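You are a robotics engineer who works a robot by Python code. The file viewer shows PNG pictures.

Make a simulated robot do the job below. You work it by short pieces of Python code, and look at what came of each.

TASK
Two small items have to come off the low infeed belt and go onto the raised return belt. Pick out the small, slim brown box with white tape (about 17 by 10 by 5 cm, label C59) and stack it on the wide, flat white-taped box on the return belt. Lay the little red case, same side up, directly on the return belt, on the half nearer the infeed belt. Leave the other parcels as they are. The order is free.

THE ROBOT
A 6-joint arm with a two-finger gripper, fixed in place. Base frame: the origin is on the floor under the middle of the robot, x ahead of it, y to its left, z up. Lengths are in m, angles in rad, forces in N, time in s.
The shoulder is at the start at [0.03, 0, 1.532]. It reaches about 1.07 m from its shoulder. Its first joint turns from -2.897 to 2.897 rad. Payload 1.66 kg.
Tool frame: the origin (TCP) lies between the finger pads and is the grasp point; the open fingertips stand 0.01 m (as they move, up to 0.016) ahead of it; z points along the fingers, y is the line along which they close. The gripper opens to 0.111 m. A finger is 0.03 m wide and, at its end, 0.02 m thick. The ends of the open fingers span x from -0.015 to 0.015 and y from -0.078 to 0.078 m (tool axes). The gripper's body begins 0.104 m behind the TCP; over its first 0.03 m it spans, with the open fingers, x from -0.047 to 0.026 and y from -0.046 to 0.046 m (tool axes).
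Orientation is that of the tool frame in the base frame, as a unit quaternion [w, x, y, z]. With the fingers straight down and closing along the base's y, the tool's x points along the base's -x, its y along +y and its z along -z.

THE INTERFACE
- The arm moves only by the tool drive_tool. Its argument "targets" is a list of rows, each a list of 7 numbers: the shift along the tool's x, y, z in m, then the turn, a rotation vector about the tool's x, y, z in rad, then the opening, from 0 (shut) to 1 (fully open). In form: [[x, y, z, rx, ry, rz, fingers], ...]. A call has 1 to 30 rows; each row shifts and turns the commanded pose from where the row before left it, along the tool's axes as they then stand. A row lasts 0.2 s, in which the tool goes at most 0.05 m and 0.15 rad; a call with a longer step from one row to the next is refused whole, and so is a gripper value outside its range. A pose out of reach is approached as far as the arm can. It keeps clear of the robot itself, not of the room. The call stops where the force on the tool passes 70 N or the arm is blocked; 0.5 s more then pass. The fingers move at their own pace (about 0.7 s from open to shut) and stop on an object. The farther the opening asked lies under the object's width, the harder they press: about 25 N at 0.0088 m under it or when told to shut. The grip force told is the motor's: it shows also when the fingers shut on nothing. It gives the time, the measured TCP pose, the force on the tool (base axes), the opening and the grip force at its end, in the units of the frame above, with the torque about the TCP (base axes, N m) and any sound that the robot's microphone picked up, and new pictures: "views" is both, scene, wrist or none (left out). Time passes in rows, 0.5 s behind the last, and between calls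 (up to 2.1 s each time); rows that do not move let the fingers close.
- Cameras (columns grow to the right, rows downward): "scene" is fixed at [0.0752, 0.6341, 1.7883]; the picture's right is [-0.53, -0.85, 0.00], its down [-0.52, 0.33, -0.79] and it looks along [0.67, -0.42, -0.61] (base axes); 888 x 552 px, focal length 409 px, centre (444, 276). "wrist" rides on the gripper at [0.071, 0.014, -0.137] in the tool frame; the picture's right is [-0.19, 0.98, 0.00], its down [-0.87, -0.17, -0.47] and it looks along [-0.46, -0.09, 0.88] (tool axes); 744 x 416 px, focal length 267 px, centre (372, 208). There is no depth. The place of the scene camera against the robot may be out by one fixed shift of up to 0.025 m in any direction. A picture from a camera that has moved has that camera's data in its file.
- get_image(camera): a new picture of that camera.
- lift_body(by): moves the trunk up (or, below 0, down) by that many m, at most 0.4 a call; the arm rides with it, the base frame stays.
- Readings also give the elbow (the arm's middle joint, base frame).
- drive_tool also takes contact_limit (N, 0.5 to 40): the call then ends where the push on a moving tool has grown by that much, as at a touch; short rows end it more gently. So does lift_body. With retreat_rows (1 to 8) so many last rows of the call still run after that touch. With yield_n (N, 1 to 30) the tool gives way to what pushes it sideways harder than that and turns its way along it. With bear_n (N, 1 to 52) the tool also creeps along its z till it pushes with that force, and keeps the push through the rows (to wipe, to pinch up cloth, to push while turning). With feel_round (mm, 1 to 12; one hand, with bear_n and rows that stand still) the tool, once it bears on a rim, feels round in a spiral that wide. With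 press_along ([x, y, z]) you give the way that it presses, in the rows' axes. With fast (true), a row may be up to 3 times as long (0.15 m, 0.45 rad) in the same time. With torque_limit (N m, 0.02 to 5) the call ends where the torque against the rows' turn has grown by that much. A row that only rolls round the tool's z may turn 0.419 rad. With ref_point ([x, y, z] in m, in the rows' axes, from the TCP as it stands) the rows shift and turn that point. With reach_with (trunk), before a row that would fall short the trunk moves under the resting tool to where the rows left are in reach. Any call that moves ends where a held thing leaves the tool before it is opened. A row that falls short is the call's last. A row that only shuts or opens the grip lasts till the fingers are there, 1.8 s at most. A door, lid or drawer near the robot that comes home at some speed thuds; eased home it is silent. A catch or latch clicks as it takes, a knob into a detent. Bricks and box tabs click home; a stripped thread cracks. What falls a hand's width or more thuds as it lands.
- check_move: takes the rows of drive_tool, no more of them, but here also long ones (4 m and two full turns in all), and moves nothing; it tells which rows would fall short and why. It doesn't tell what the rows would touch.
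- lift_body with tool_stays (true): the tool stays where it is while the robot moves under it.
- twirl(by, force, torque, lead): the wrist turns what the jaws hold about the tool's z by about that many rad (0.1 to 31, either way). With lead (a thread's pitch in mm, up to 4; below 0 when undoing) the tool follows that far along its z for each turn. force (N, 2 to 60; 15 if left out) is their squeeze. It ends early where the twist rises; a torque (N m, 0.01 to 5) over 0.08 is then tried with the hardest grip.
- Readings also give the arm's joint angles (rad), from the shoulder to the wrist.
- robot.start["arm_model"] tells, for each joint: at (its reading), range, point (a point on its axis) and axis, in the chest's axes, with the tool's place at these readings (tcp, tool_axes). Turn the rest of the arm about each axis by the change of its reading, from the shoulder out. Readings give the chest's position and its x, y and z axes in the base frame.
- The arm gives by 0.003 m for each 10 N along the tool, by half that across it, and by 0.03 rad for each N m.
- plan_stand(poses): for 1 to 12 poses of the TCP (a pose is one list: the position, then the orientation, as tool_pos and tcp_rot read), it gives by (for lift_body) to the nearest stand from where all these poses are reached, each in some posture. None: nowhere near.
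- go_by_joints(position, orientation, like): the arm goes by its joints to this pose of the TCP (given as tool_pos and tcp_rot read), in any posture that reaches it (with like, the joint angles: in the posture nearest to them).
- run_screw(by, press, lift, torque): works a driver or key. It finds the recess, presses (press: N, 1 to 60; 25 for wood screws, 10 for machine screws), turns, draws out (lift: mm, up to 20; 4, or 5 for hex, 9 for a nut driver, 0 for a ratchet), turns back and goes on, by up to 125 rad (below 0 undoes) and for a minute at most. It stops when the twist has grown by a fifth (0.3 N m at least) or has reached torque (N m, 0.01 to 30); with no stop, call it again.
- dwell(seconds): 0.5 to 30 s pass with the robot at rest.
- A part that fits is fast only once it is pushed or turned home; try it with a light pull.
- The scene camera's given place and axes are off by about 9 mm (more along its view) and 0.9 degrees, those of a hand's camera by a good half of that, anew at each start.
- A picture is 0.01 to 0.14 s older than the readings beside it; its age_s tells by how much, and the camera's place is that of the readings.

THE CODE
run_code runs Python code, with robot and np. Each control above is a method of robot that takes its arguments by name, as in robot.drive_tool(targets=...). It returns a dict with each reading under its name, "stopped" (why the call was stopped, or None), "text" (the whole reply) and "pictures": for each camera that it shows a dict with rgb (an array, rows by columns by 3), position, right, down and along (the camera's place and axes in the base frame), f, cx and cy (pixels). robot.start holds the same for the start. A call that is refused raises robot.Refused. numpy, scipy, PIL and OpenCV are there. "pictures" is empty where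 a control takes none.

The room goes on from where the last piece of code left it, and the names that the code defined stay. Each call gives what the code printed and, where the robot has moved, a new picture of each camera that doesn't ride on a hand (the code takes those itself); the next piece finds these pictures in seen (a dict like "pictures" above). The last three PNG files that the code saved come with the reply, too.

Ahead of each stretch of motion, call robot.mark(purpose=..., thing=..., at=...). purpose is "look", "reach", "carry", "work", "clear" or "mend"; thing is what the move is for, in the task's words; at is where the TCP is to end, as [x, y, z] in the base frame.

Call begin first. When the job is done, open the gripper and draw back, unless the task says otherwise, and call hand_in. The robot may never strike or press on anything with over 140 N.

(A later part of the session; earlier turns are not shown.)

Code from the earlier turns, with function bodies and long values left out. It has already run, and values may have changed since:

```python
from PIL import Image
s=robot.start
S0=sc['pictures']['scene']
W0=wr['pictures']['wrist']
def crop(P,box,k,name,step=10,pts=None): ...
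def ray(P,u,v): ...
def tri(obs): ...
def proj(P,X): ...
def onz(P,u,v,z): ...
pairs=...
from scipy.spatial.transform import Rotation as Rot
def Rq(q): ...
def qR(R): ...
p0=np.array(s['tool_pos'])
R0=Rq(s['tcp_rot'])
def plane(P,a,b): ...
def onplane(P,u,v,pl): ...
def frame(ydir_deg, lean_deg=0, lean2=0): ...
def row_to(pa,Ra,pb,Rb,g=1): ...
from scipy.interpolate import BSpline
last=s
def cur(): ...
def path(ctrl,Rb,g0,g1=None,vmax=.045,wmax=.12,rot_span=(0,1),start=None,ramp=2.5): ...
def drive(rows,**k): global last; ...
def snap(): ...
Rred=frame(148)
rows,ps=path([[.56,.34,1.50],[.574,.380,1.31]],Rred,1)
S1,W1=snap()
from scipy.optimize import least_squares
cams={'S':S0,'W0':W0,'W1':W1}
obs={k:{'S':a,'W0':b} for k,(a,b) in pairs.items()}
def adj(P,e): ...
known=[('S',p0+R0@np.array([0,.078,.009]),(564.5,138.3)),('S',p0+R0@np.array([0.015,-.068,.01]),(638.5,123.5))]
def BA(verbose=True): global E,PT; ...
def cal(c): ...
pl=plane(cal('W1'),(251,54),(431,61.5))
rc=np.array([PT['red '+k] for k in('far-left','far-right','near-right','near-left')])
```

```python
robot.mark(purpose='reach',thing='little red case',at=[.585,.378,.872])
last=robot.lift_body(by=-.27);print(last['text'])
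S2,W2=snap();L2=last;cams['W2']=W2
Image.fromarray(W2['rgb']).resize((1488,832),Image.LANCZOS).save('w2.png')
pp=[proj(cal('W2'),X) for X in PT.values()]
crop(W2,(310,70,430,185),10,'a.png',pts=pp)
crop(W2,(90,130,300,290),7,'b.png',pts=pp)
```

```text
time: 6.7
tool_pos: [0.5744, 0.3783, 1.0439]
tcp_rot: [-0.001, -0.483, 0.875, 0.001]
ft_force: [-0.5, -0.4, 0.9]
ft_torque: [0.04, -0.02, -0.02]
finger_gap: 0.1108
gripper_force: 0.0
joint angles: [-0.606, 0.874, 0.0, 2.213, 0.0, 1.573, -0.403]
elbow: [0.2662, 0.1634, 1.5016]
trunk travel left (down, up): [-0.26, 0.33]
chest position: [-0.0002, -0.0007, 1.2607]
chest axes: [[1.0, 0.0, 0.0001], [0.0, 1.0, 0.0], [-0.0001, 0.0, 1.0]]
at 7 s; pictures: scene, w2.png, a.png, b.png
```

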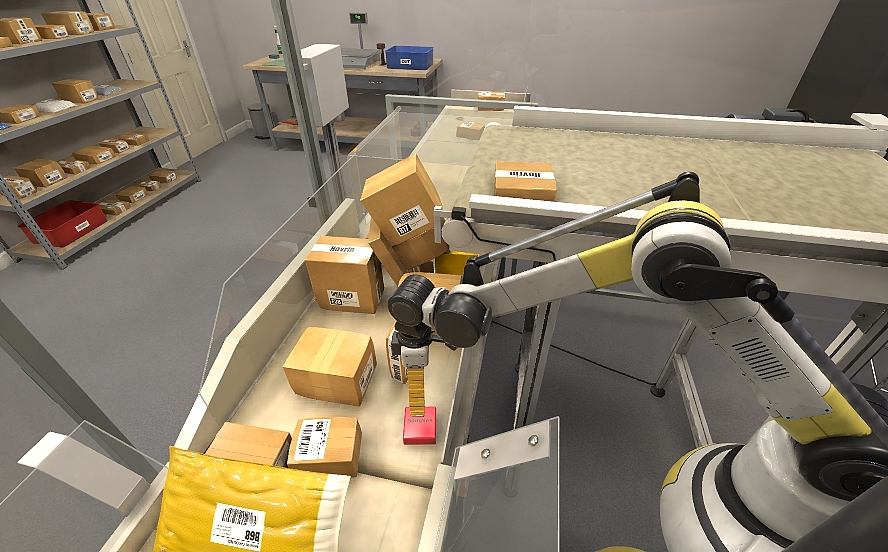

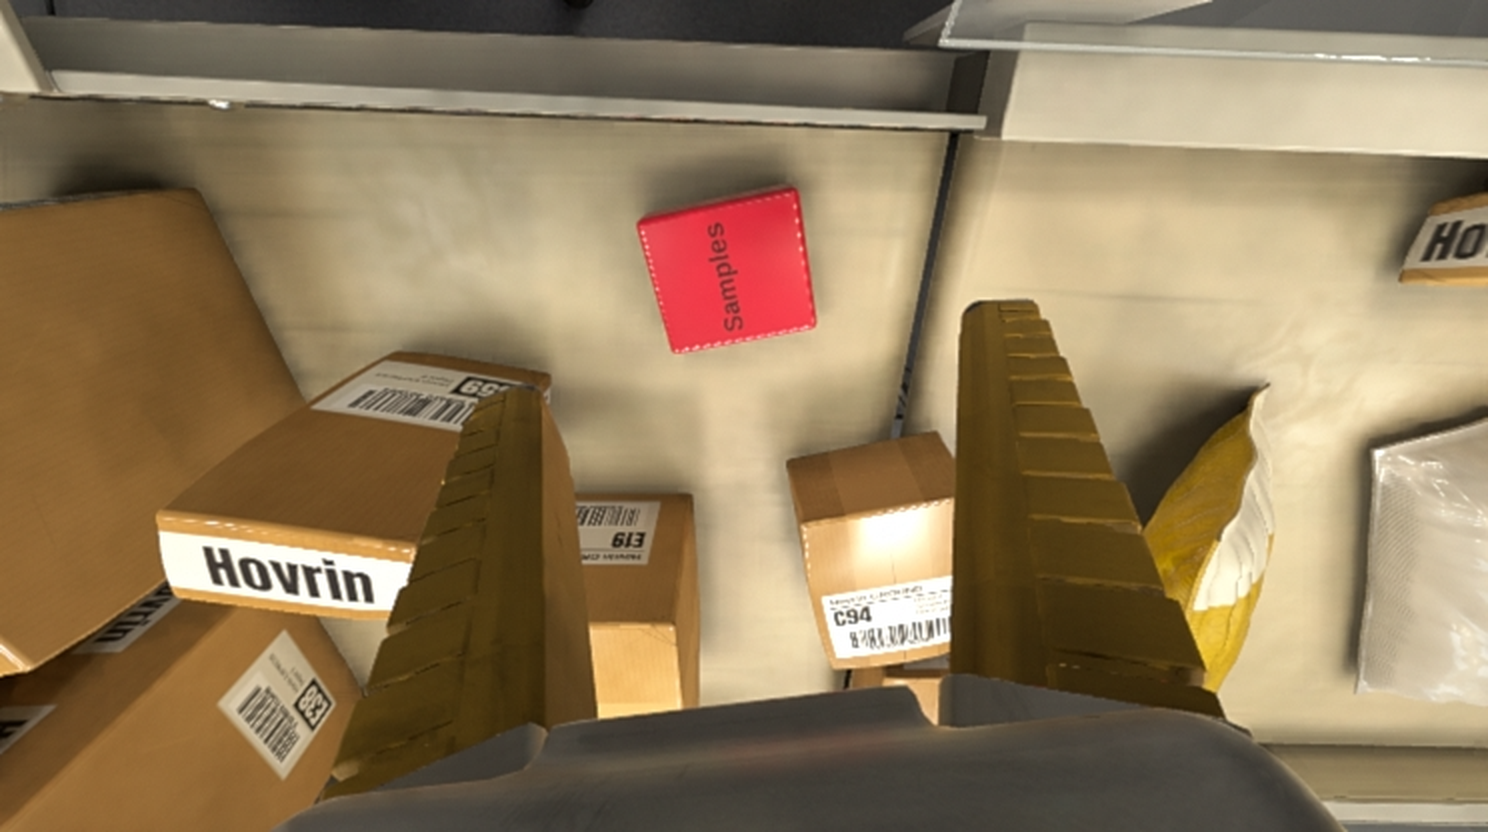

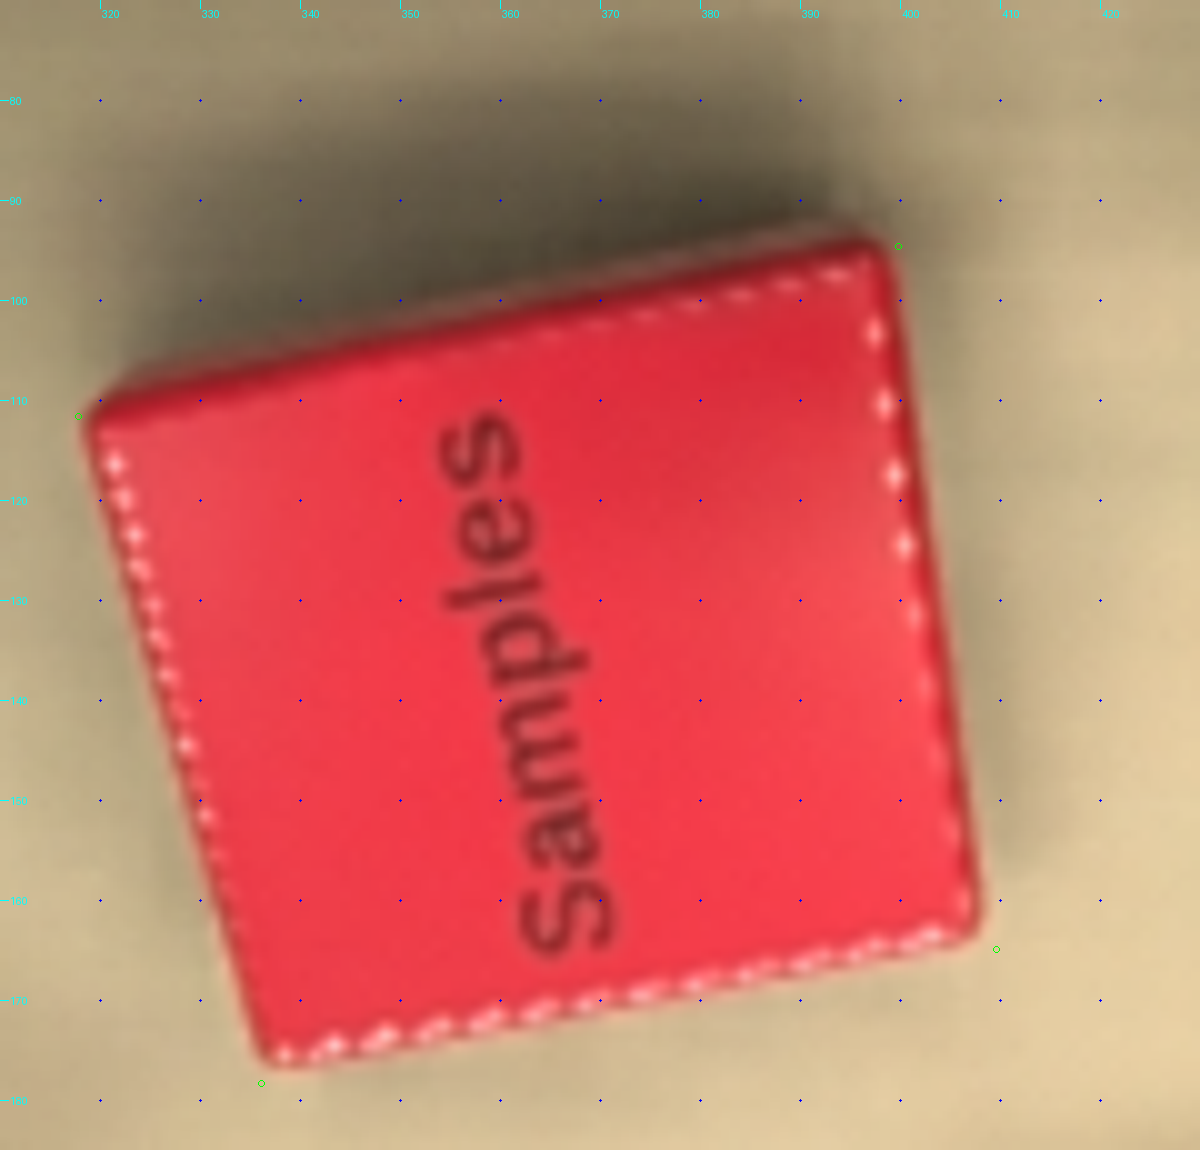

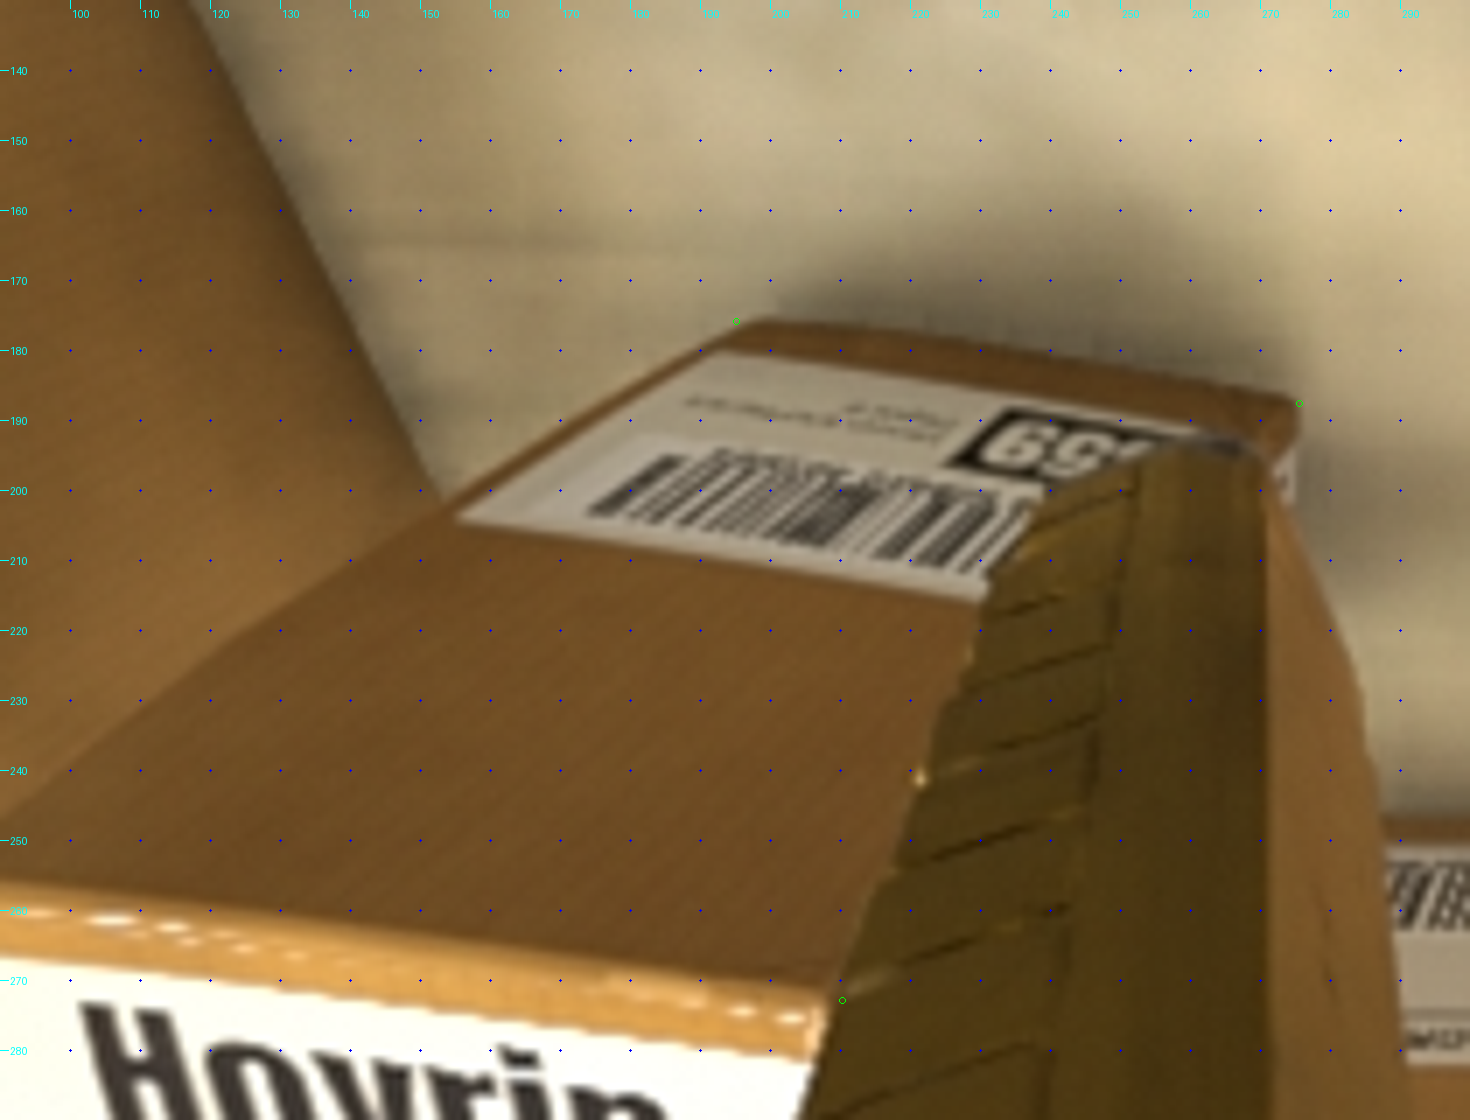

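```python
for k,v in {'red far-left':(336,177.7),'red far-right':(317.8,111),'red near-right':(399,94.3),'red near-left':(408.8,164),'slim top far-right':(78,254.5),'slim bot near-right':(275.7,187),'slim bot far-right':(196.5,175),'big bot near-right':(346.5,247),'big top near-right':(338.5,311.5),'panel corner':(469.5,23)}.items(): obs[k]['W2']=v
obs['wall near end']={'W1':(431.8,63.3),'W2':(493,64.5),'W0':(484.5,60)}
BA()
for c in('W1','W2'):
    pl=plane(cal(c),*{'W1':((251,54),(431,61.5)),'W2':((26,40),(493,61))}[c])
    print('wall top',onplane(cal('W0'),426,153,pl),onplane(cal('W0'),476.5,70,pl))
rc=np.array([PT['red '+k] for k in('far-left','far-right','near-right','near-left')]);print(rc.mean(0),[ (np.linalg.norm(rc[i]-rc[i-1]).round(4),np.degrees(np.arctan2(*(rc[i]-rc[i-1])[1::-1])).round(1)) for i in range(4)])
# case height from its near face in the scene picture
for k,uv in(('near-left',(404,444.8)),('near-right',(435.7,444.3))):
    X=PT['red '+k];hs=np.linspace(0,.06,121);print(k,hs[np.argmin([np.linalg.norm(proj(cal('S'),X-[0,0,h])-uv) for h in hs])])
Rg=frame(148,10);print(Rg)
rows,ps=path([[.590,.386,.95],[.585,.3775,.873]],Rg,1,rot_span=(0,.6),vmax=.035);print(len(rows),robot.check_move(targets=rows)['text'])
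```

```text
scene err [-0.0003  0.003  -0.0026 -0.0075  0.0055  0.0041] wrist err [ 0.0021  0.0009  0.0043 -0.0104 -0.0054 -0.0019]
red far-left [0.6458 0.3879 0.8718] {'S': 0.1, 'W0': 0.0, 'W1': 0.1, 'W2': 0.0}
red far-right [0.6023 0.3211 0.8751] {'S': 0.2, 'W0': 0.5, 'W1': 0.3, 'W2': 0.1}
red near-right [0.5276 0.3681 0.877 ] {'S': 0.2, 'W0': 0.5, 'W1': 0.3, 'W2': 0.1}
red near-left [0.5686 0.4339 0.8766] {'S': 0.3, 'W0': 0.3, 'W1': 0.4, 'W2': 0.1}
slim top far-left [0.8261 0.2898 1.0145] {'S': 0.2, 'W0': 0.5, 'W1': 0.4}
slim top far-right [0.7866 0.2662 1.0125] {'S': 0.5, 'W0': 0.5, 'W1': 0.2, 'W2': 0.1}
slim top near-right [0.7254 0.3468 1.012 ] {'S': 0.5, 'W0': 0.6, 'W1': 0.4}
slim bot near-right [0.7252 0.3461 0.8468] {'S': 0.1, 'W0': 0.4, 'W1': 0.4, 'W2': 0.1}
slim bot far-right [0.7828 0.2647 0.8537] {'S': 0.1, 'W0': 0.2, 'W1': 0.2, 'W2': 0.1}
flat near-left [0.7672 0.0431 1.3424] {'S': 0.1, 'W0': 0.1}
flat near-right [ 0.6771 -0.0705  1.3439] {'S': 0.2, 'W0': 0.2}
flat far-left [ 0.8913 -0.0571  1.343 ] {'S': 0.4, 'W0': 0.3}
rail end inner [0.7368 0.1389 1.3641] {'S': 0.0, 'W0': 0.0}
rail end outer [0.7094 0.1633 1.3671] {'S': 0.4, 'W0': 0.3}
screw [0.376  0.3443 1.0174] {'S': 0.1, 'W0': 0.1}
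rail2 in [0.6462 0.2066 1.0236] {'S': 0.6, 'W0': 1.2, 'W1': 0.7}
rail2 out [0.6168 0.1822 1.0319] {'S': 0.2, 'W0': 0.6, 'W1': 0.2}
panel corner [0.4556 0.3593 0.9314] {'S': 0.1, 'W0': 0.6, 'W1': 0.6, 'W2': 0.2}
slim top near-left [0.7638 0.3707 1.013 ] {'S': 0.4, 'W1': 0.3}
big bot near-right [0.7265 0.4813 0.8484] {'S': 0.1, 'W1': 0.1, 'W2': 0.0}
big top near-right [0.7244 0.482  0.9695] {'S': 0.1, 'W1': 0.4, 'W2': 0.2}
big top far-right [0.8345 0.3862 0.9654] {'S': 0.0, 'W1': 0.0}
wall near end [0.4542 0.399  0.9198] {'W1': 0.7, 'W2': 0.1, 'W0': 1.2}
wall top [0.6409 0.2082 1.0226] [0.4748 0.3744 0.9246]
wall top [0.6408 0.2082 1.0228] [0.4748 0.3746 0.924 ]
[0.5861 0.3778 0.8752] [(np.float64(0.09), np.float64(-30.8)), (np.float64(0.0798), np.float64(-123.0)), (np.float64(0.0883), np.float64(147.8)), (np.float64(0.0776), np.float64(58.1))]
near-left 0.03
near-right 0.03
[[-0.5219 -0.848  -0.092 ]
 [-0.8352  0.5299 -0.1473]
 [ 0.1736  0.     -0.9848]]
7 every row is in reach
at 7 s; pictures: scene
```

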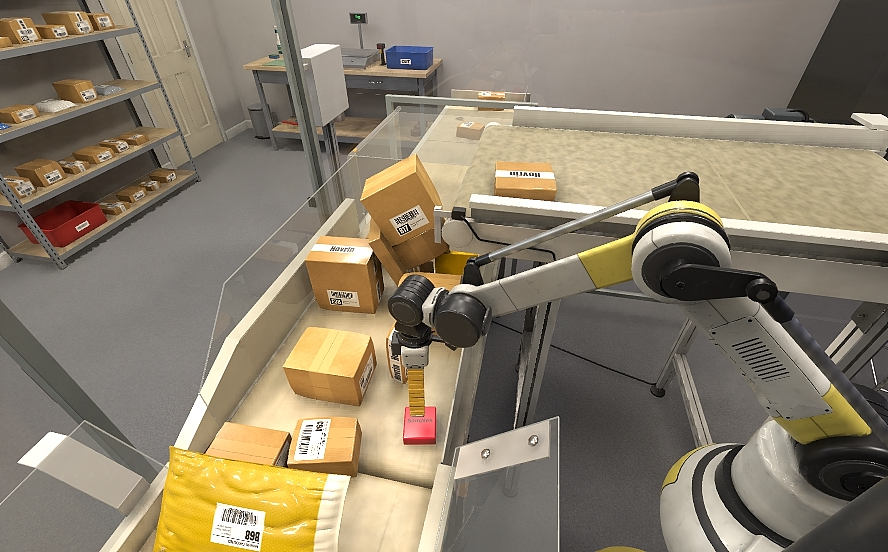

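```python
pg=np.array([.5865,.3785,.866])
robot.mark(purpose='reach',thing='little red case',at=list(pg))
rows,ps=path([pg-Rg[:,2]*.09,pg-Rg[:,2]*.028],Rg,1,rot_span=(0,.6),vmax=.035)
drive(rows)
W3=snap()[1];cams['W3']=W3
rows,ps=path([pg],Rg,1,vmax=.012)
drive(rows,contact_limit=6)
S4,W4=snap();cams['W4']=W4
crop(W3,(220,70,540,300),4,'a.png',step=20,pts=[proj(cal('W3'),X) for X in rc])
crop(W4,(220,70,540,300),4,'b.png',step=20,pts=[proj(cal('W4'),X) for X in rc])
crop(S4,(360,300,520,470),6,'c.png',step=20)
```

```text
time: 8.4
tool_pos: [0.5915, 0.38, 0.8939]
tcp_rot: [-0.075, -0.484, 0.871, -0.042]
ft_force: [0.4, -0.4, 0.3]
ft_torque: [0.0, -0.02, 0.0]
finger_gap: 0.1108
gripper_force: 0.0
joint angles: [-0.62, 1.279, 0.0, 2.299, -0.066, 1.73, -0.401]
elbow: [0.3192, 0.2075, 1.3678]
joints allow a turn about the tool's z of: [3.316, -2.618]
trunk travel left (down, up): [-0.26, 0.33]
chest position: [0.0011, -0.0005, 1.2614]
chest axes: [[1.0, 0.0, -0.0001], [0.0, 1.0, -0.0001], [0.0001, 0.0001, 1.0]]
time: 10.1
tool_pos: [0.5875, 0.3804, 0.8655]
tcp_rot: [-0.075, -0.484, 0.871, -0.042]
ft_force: [0.0, 0.5, 0.6]
ft_torque: [-0.01, -0.03, -0.03]
finger_gap: 0.1108
gripper_force: 0.1
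joint angles: [-0.623, 1.332, 0.0, 2.334, -0.066, 1.73, -0.398]
elbow: [0.3258, 0.2135, 1.352]
joints allow a turn about the tool's z of: [3.316, -2.618]
trunk travel left (down, up): [-0.26, 0.33]
chest position: [0.001, -0.0006, 1.2614]
chest axes: [[1.0, 0.0, 0.0], [0.0, 1.0, 0.0], [0.0, 0.0, 1.0]]
at 10 s; pictures: scene, a.png, b.png, c.png
```

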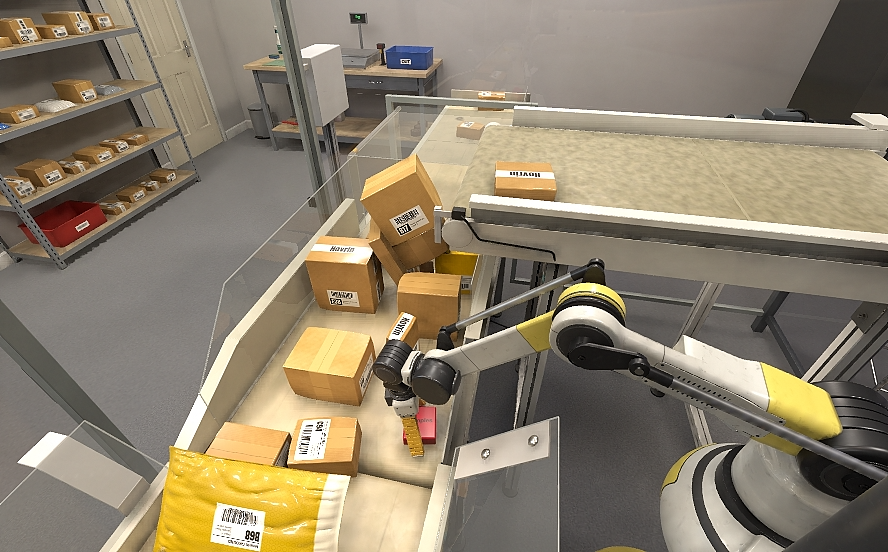

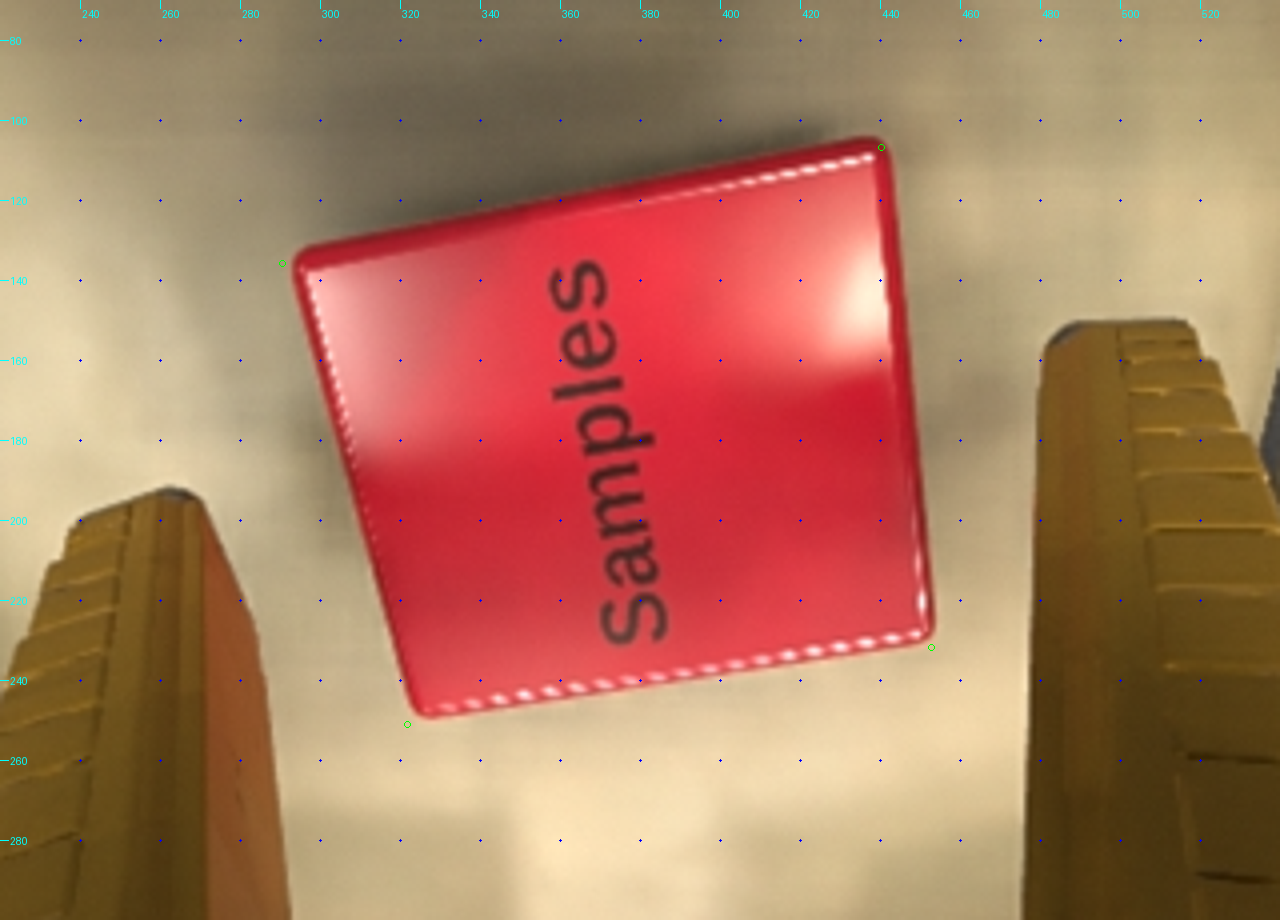

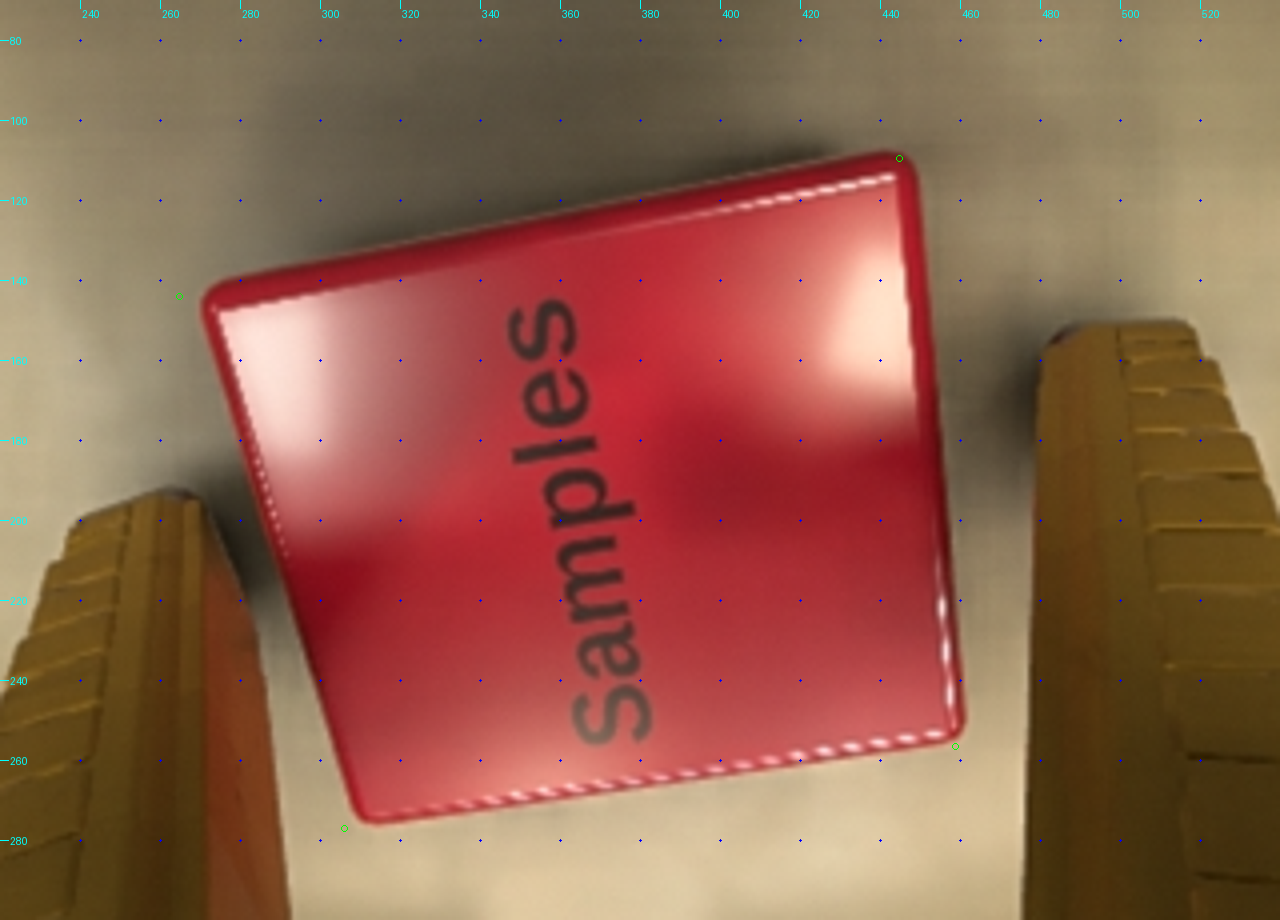

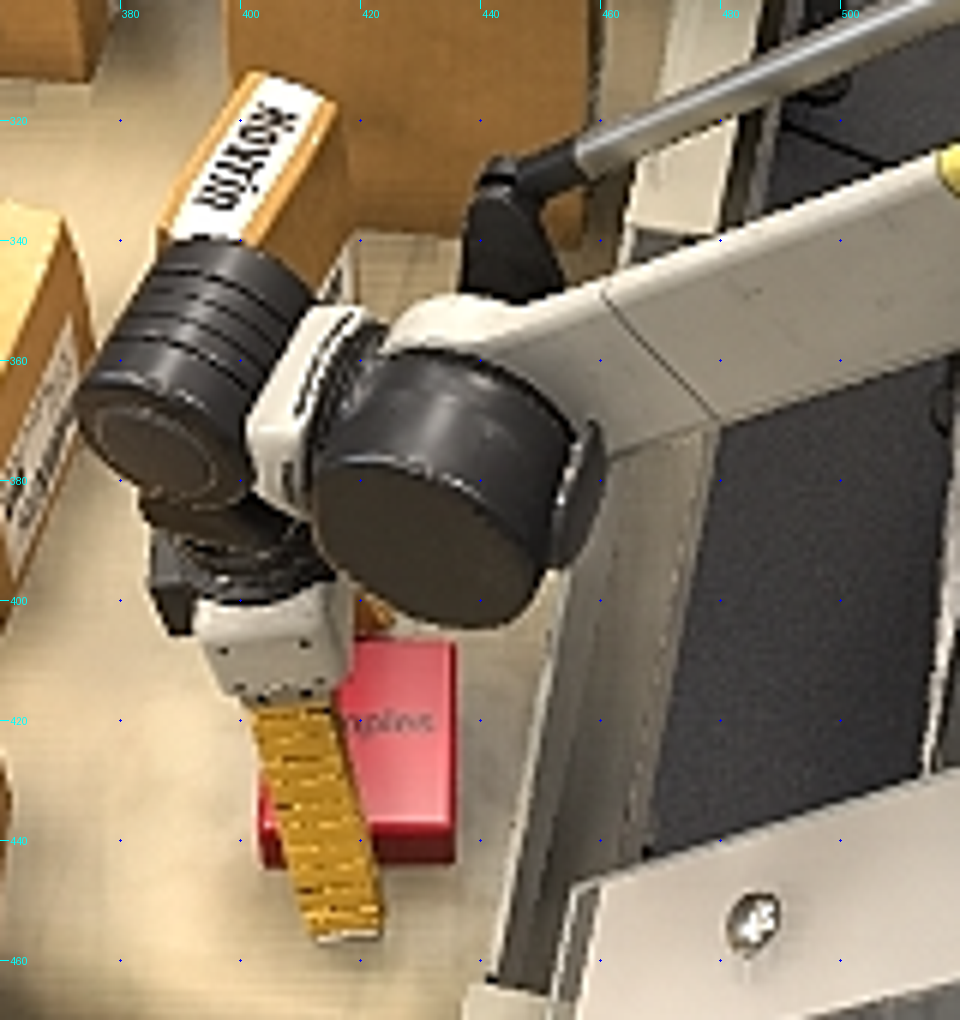

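```python
gr=.69
drive([[0,0,0,0,0,0,gr]])
W5=snap()[1];Lg=last
crop(W5,(220,70,540,300),4,'b.png',step=20)
Rp=frame(135,10)
ctrl=[[.590,.385,1.02],[.57,.35,1.25],[.53,.20,1.47],[.59,-.10,1.48],[.613,-.199,1.46],[.613,-.199,1.39]]
rows,ps=path(ctrl,Rp,gr,rot_span=(.2,.9),vmax=.048);print(len(rows),ps)
print(robot.check_move(targets=rows[:30])['text'])
```

```text
time: 11.1
tool_pos: [0.5874, 0.3801, 0.8655]
tcp_rot: [-0.077, -0.485, 0.87, -0.043]
ft_force: [-0.3, -0.1, 1.1]
mean force: [0.23, 0.32, 0.07]
ft_torque: [0.03, 0.0, 0.01]
finger_gap: 0.0921
gripper_force: 21.6
joint angles: [-0.623, 1.335, 0.0, 2.332, -0.068, 1.733, -0.398]
elbow: [0.3269, 0.2117, 1.3487]
joints allow a turn about the tool's z of: [3.316, -2.618]
trunk travel left (down, up): [-0.26, 0.33]
chest position: [0.001, -0.0007, 1.2614]
chest axes: [[1.0, 0.0, 0.0], [0.0, 1.0, 0.0001], [0.0, -0.0001, 1.0]]
25 [[ 0.5876  0.3805  0.8797]
 [ 0.5879  0.3811  0.9129]
 [ 0.5878  0.3809  0.9603]
 [ 0.5869  0.3795  1.0077]
 [ 0.5852  0.3766  1.055 ]
 [ 0.5825  0.372   1.1021]
 [ 0.5788  0.3652  1.1489]
 [ 0.5741  0.3544  1.1948]
 [ 0.5687  0.3394  1.2394]
 [ 0.5628  0.3204  1.2825]
 [ 0.5563  0.2981  1.3238]
 [ 0.5494  0.2727  1.3633]
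 [ 0.5441  0.2425  1.3993]
 [ 0.542   0.2059  1.4293]
 [ 0.5435  0.1642  1.4517]
 [ 0.5482  0.1194  1.4661]
 [ 0.5556  0.0732  1.4736]
 [ 0.5647  0.0267  1.4757]
 [ 0.5741 -0.0198  1.4766]
 [ 0.5836 -0.0662  1.4764]
 [ 0.5933 -0.1126  1.4745]
 [ 0.6035 -0.1582  1.4676]
 [ 0.6112 -0.1911  1.4364]
 [ 0.6129 -0.1984  1.4042]
 [ 0.613  -0.199   1.39  ]]
every row is in reach
at 11 s; pictures: scene, b.png
```

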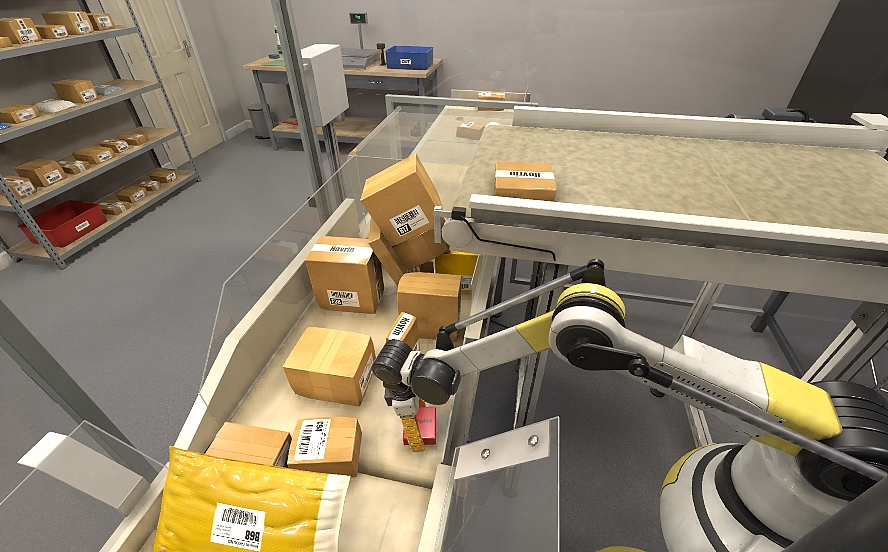

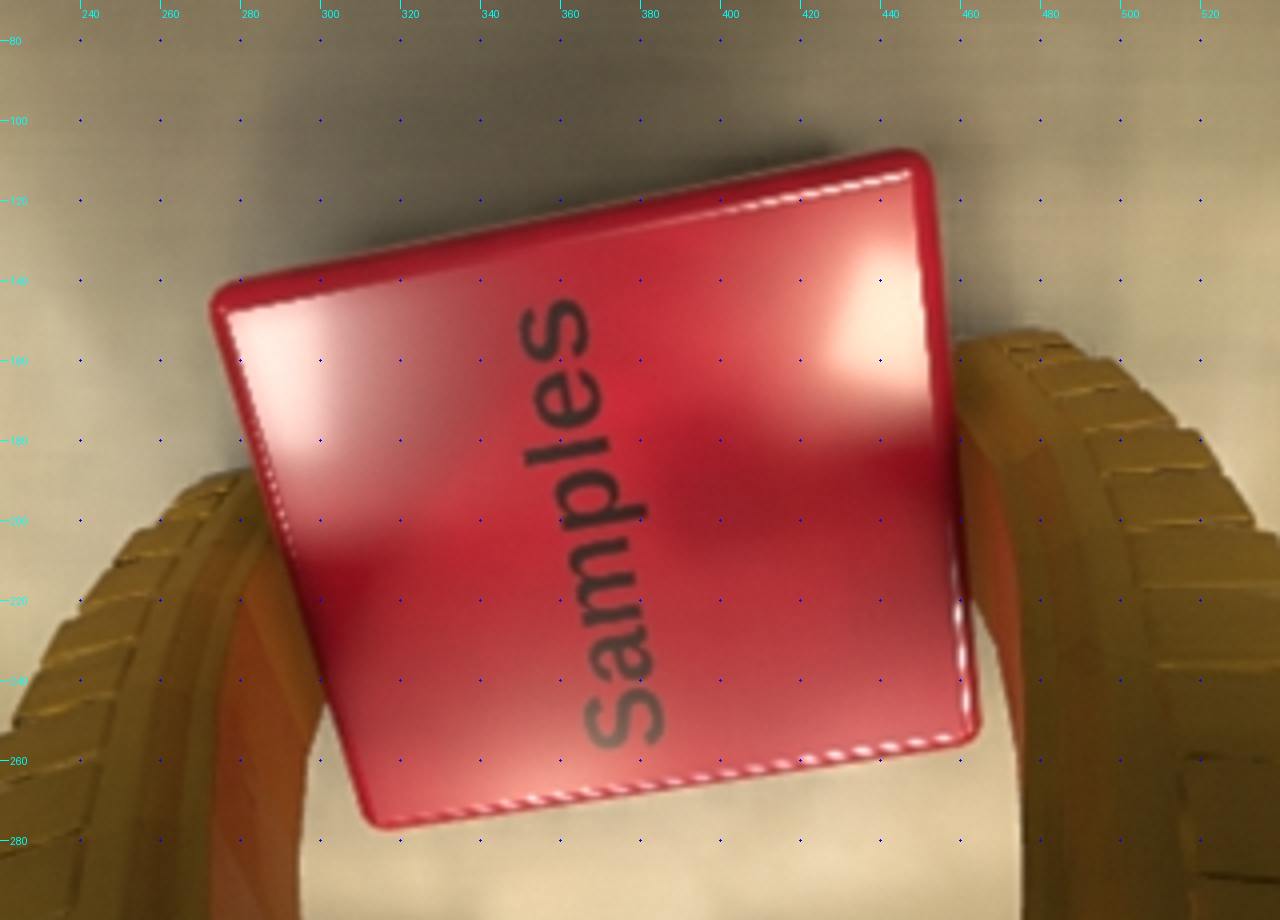

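```python
for k,uv in(('near-left',(374,271)),('near-right',(307.7,246))):
    X=PT['flat '+k];hs=np.linspace(0,.1,201);print(k,hs[np.argmin([np.linalg.norm(proj(cal('W0'),X-[0,0,h])-uv) for h in hs])])
ctrl[-1]=[.613,-.199,1.365]
rows,ps=path(ctrl,Rp,gr,rot_span=(.2,.9),vmax=.048,ramp=3.5);print(len(rows))
robot.mark(purpose='carry',thing='little red case',at=[.613,-.199,1.315])
drive(rows)
S6,W6=snap();cams['W6']=W6
Image.fromarray(W6['rgb']).resize((1488,832),Image.LANCZOS).save('w6.png')
```

```text
near-left 0.033
near-right 0.03
27
time: 17.0
tool_pos: [0.6074, -0.1975, 1.3677]
tcp_rot: [-0.077, -0.381, 0.921, -0.032]
ft_force: [-1.0, -0.2, -0.4]
ft_torque: [0.01, -0.03, -0.01]
finger_gap: 0.0918
gripper_force: 22.1
joint angles: [0.269, 0.518, 0.0, 1.496, -0.15, 1.653, -1.059]
elbow: [0.2112, -0.0493, 1.5845]
joints allow a turn about the tool's z of: [4.014, -1.92]
trunk travel left (down, up): [-0.26, 0.33]
chest position: [0.0008, -0.0005, 1.2614]
chest axes: [[1.0, 0.0, 0.0002], [0.0, 1.0, -0.0001], [-0.0002, 0.0001, 1.0]]
at 17 s; pictures: scene, w6.png
```

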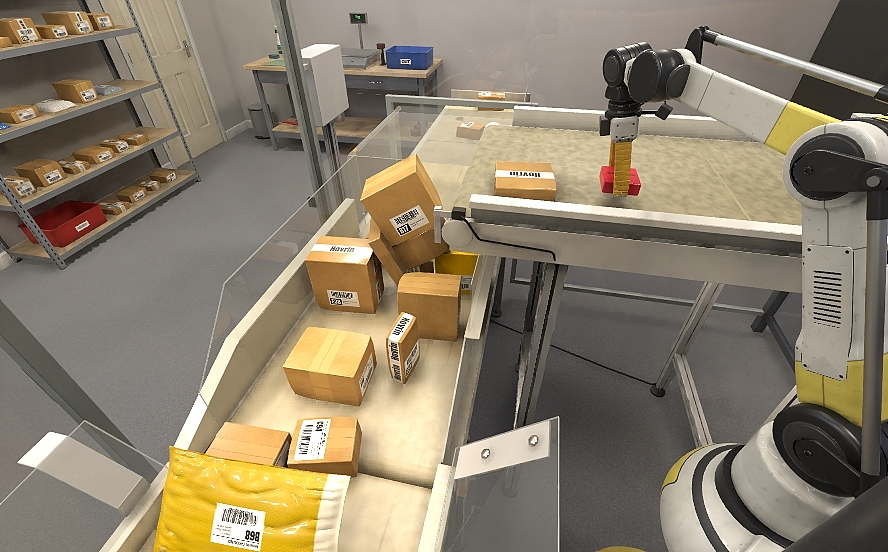

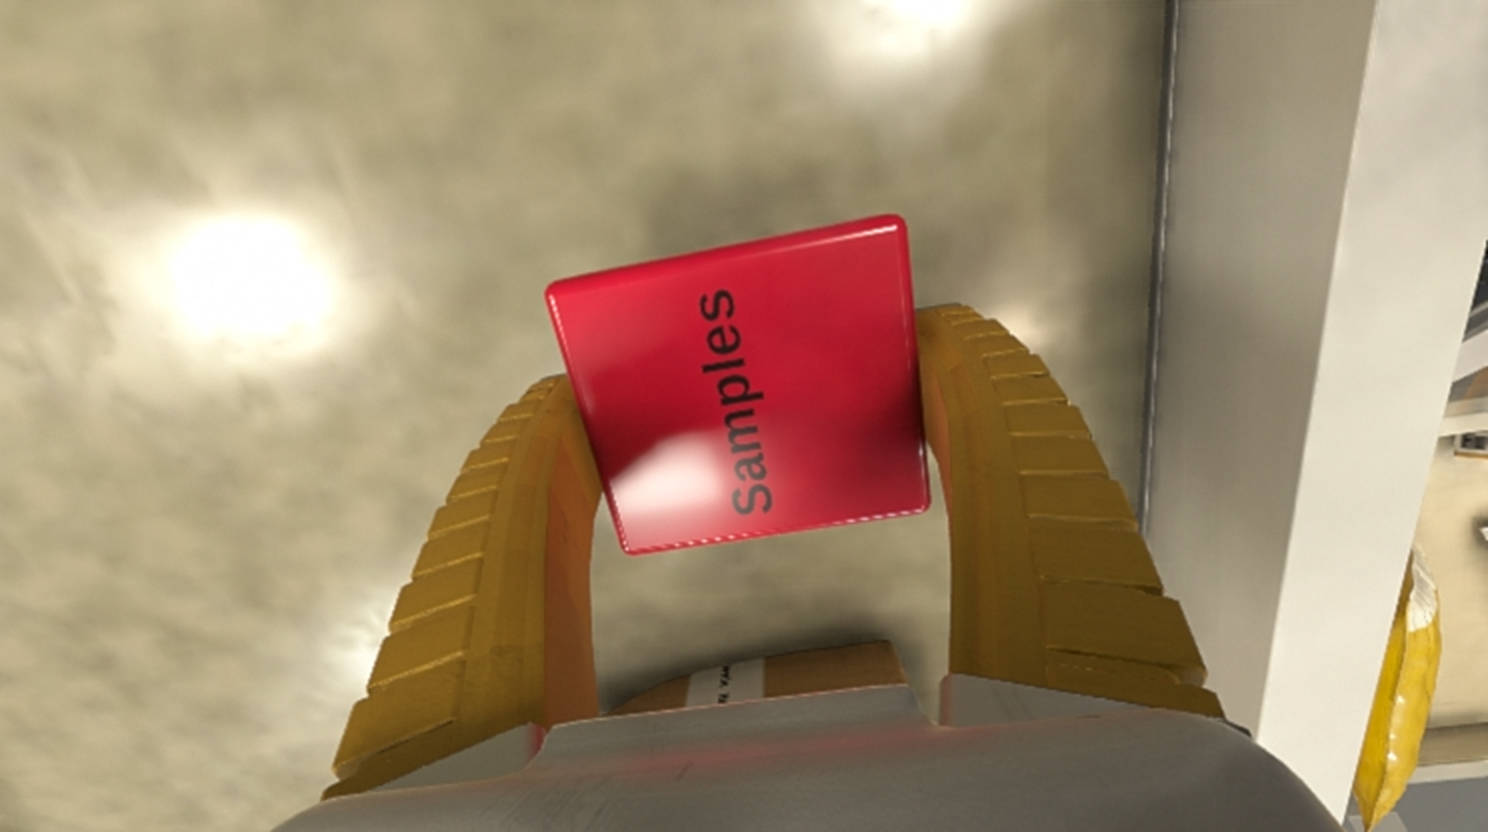

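```python
p,R=cur()
rows=[[float(x) for x in R.T@np.array([0,0,-d])]+[0,0,0,gr] for d in [.005]*5+[.003]*10]
drive(rows,contact_limit=4)
S7,W7=snap();cams['W7']=W7
crop(W7,(220,70,540,370),4,'b.png',step=20)
crop(S7,(480,110,680,230),7,'c.png',step=20)
```

```text
time: 19.8
tool_pos: [0.6094, -0.1979, 1.327]
tcp_rot: [-0.078, -0.381, 0.921, -0.032]
ft_force: [0.9, -0.4, 1.1]
ft_torque: [0.04, 0.03, -0.02]
finger_gap: 0.092
gripper_force: 22.3
joint angles: [0.271, 0.52, 0.0, 1.611, -0.148, 1.655, -1.059]
elbow: [0.2097, -0.0482, 1.5863]
joints allow a turn about the tool's z of: [4.014, -1.92]
trunk travel left (down, up): [-0.259, 0.331]
chest position: [0.001, -0.0006, 1.2614]
chest axes: [[1.0, 0.0, 0.0], [0.0, 1.0, 0.0], [0.0, 0.0, 1.0]]
stopped in row 11: the force on the tool changed by as much as was asked; the commanded pose now lies on the row's line, as far along as the tool got
at 20 s; pictures: scene, b.png, c.png
```

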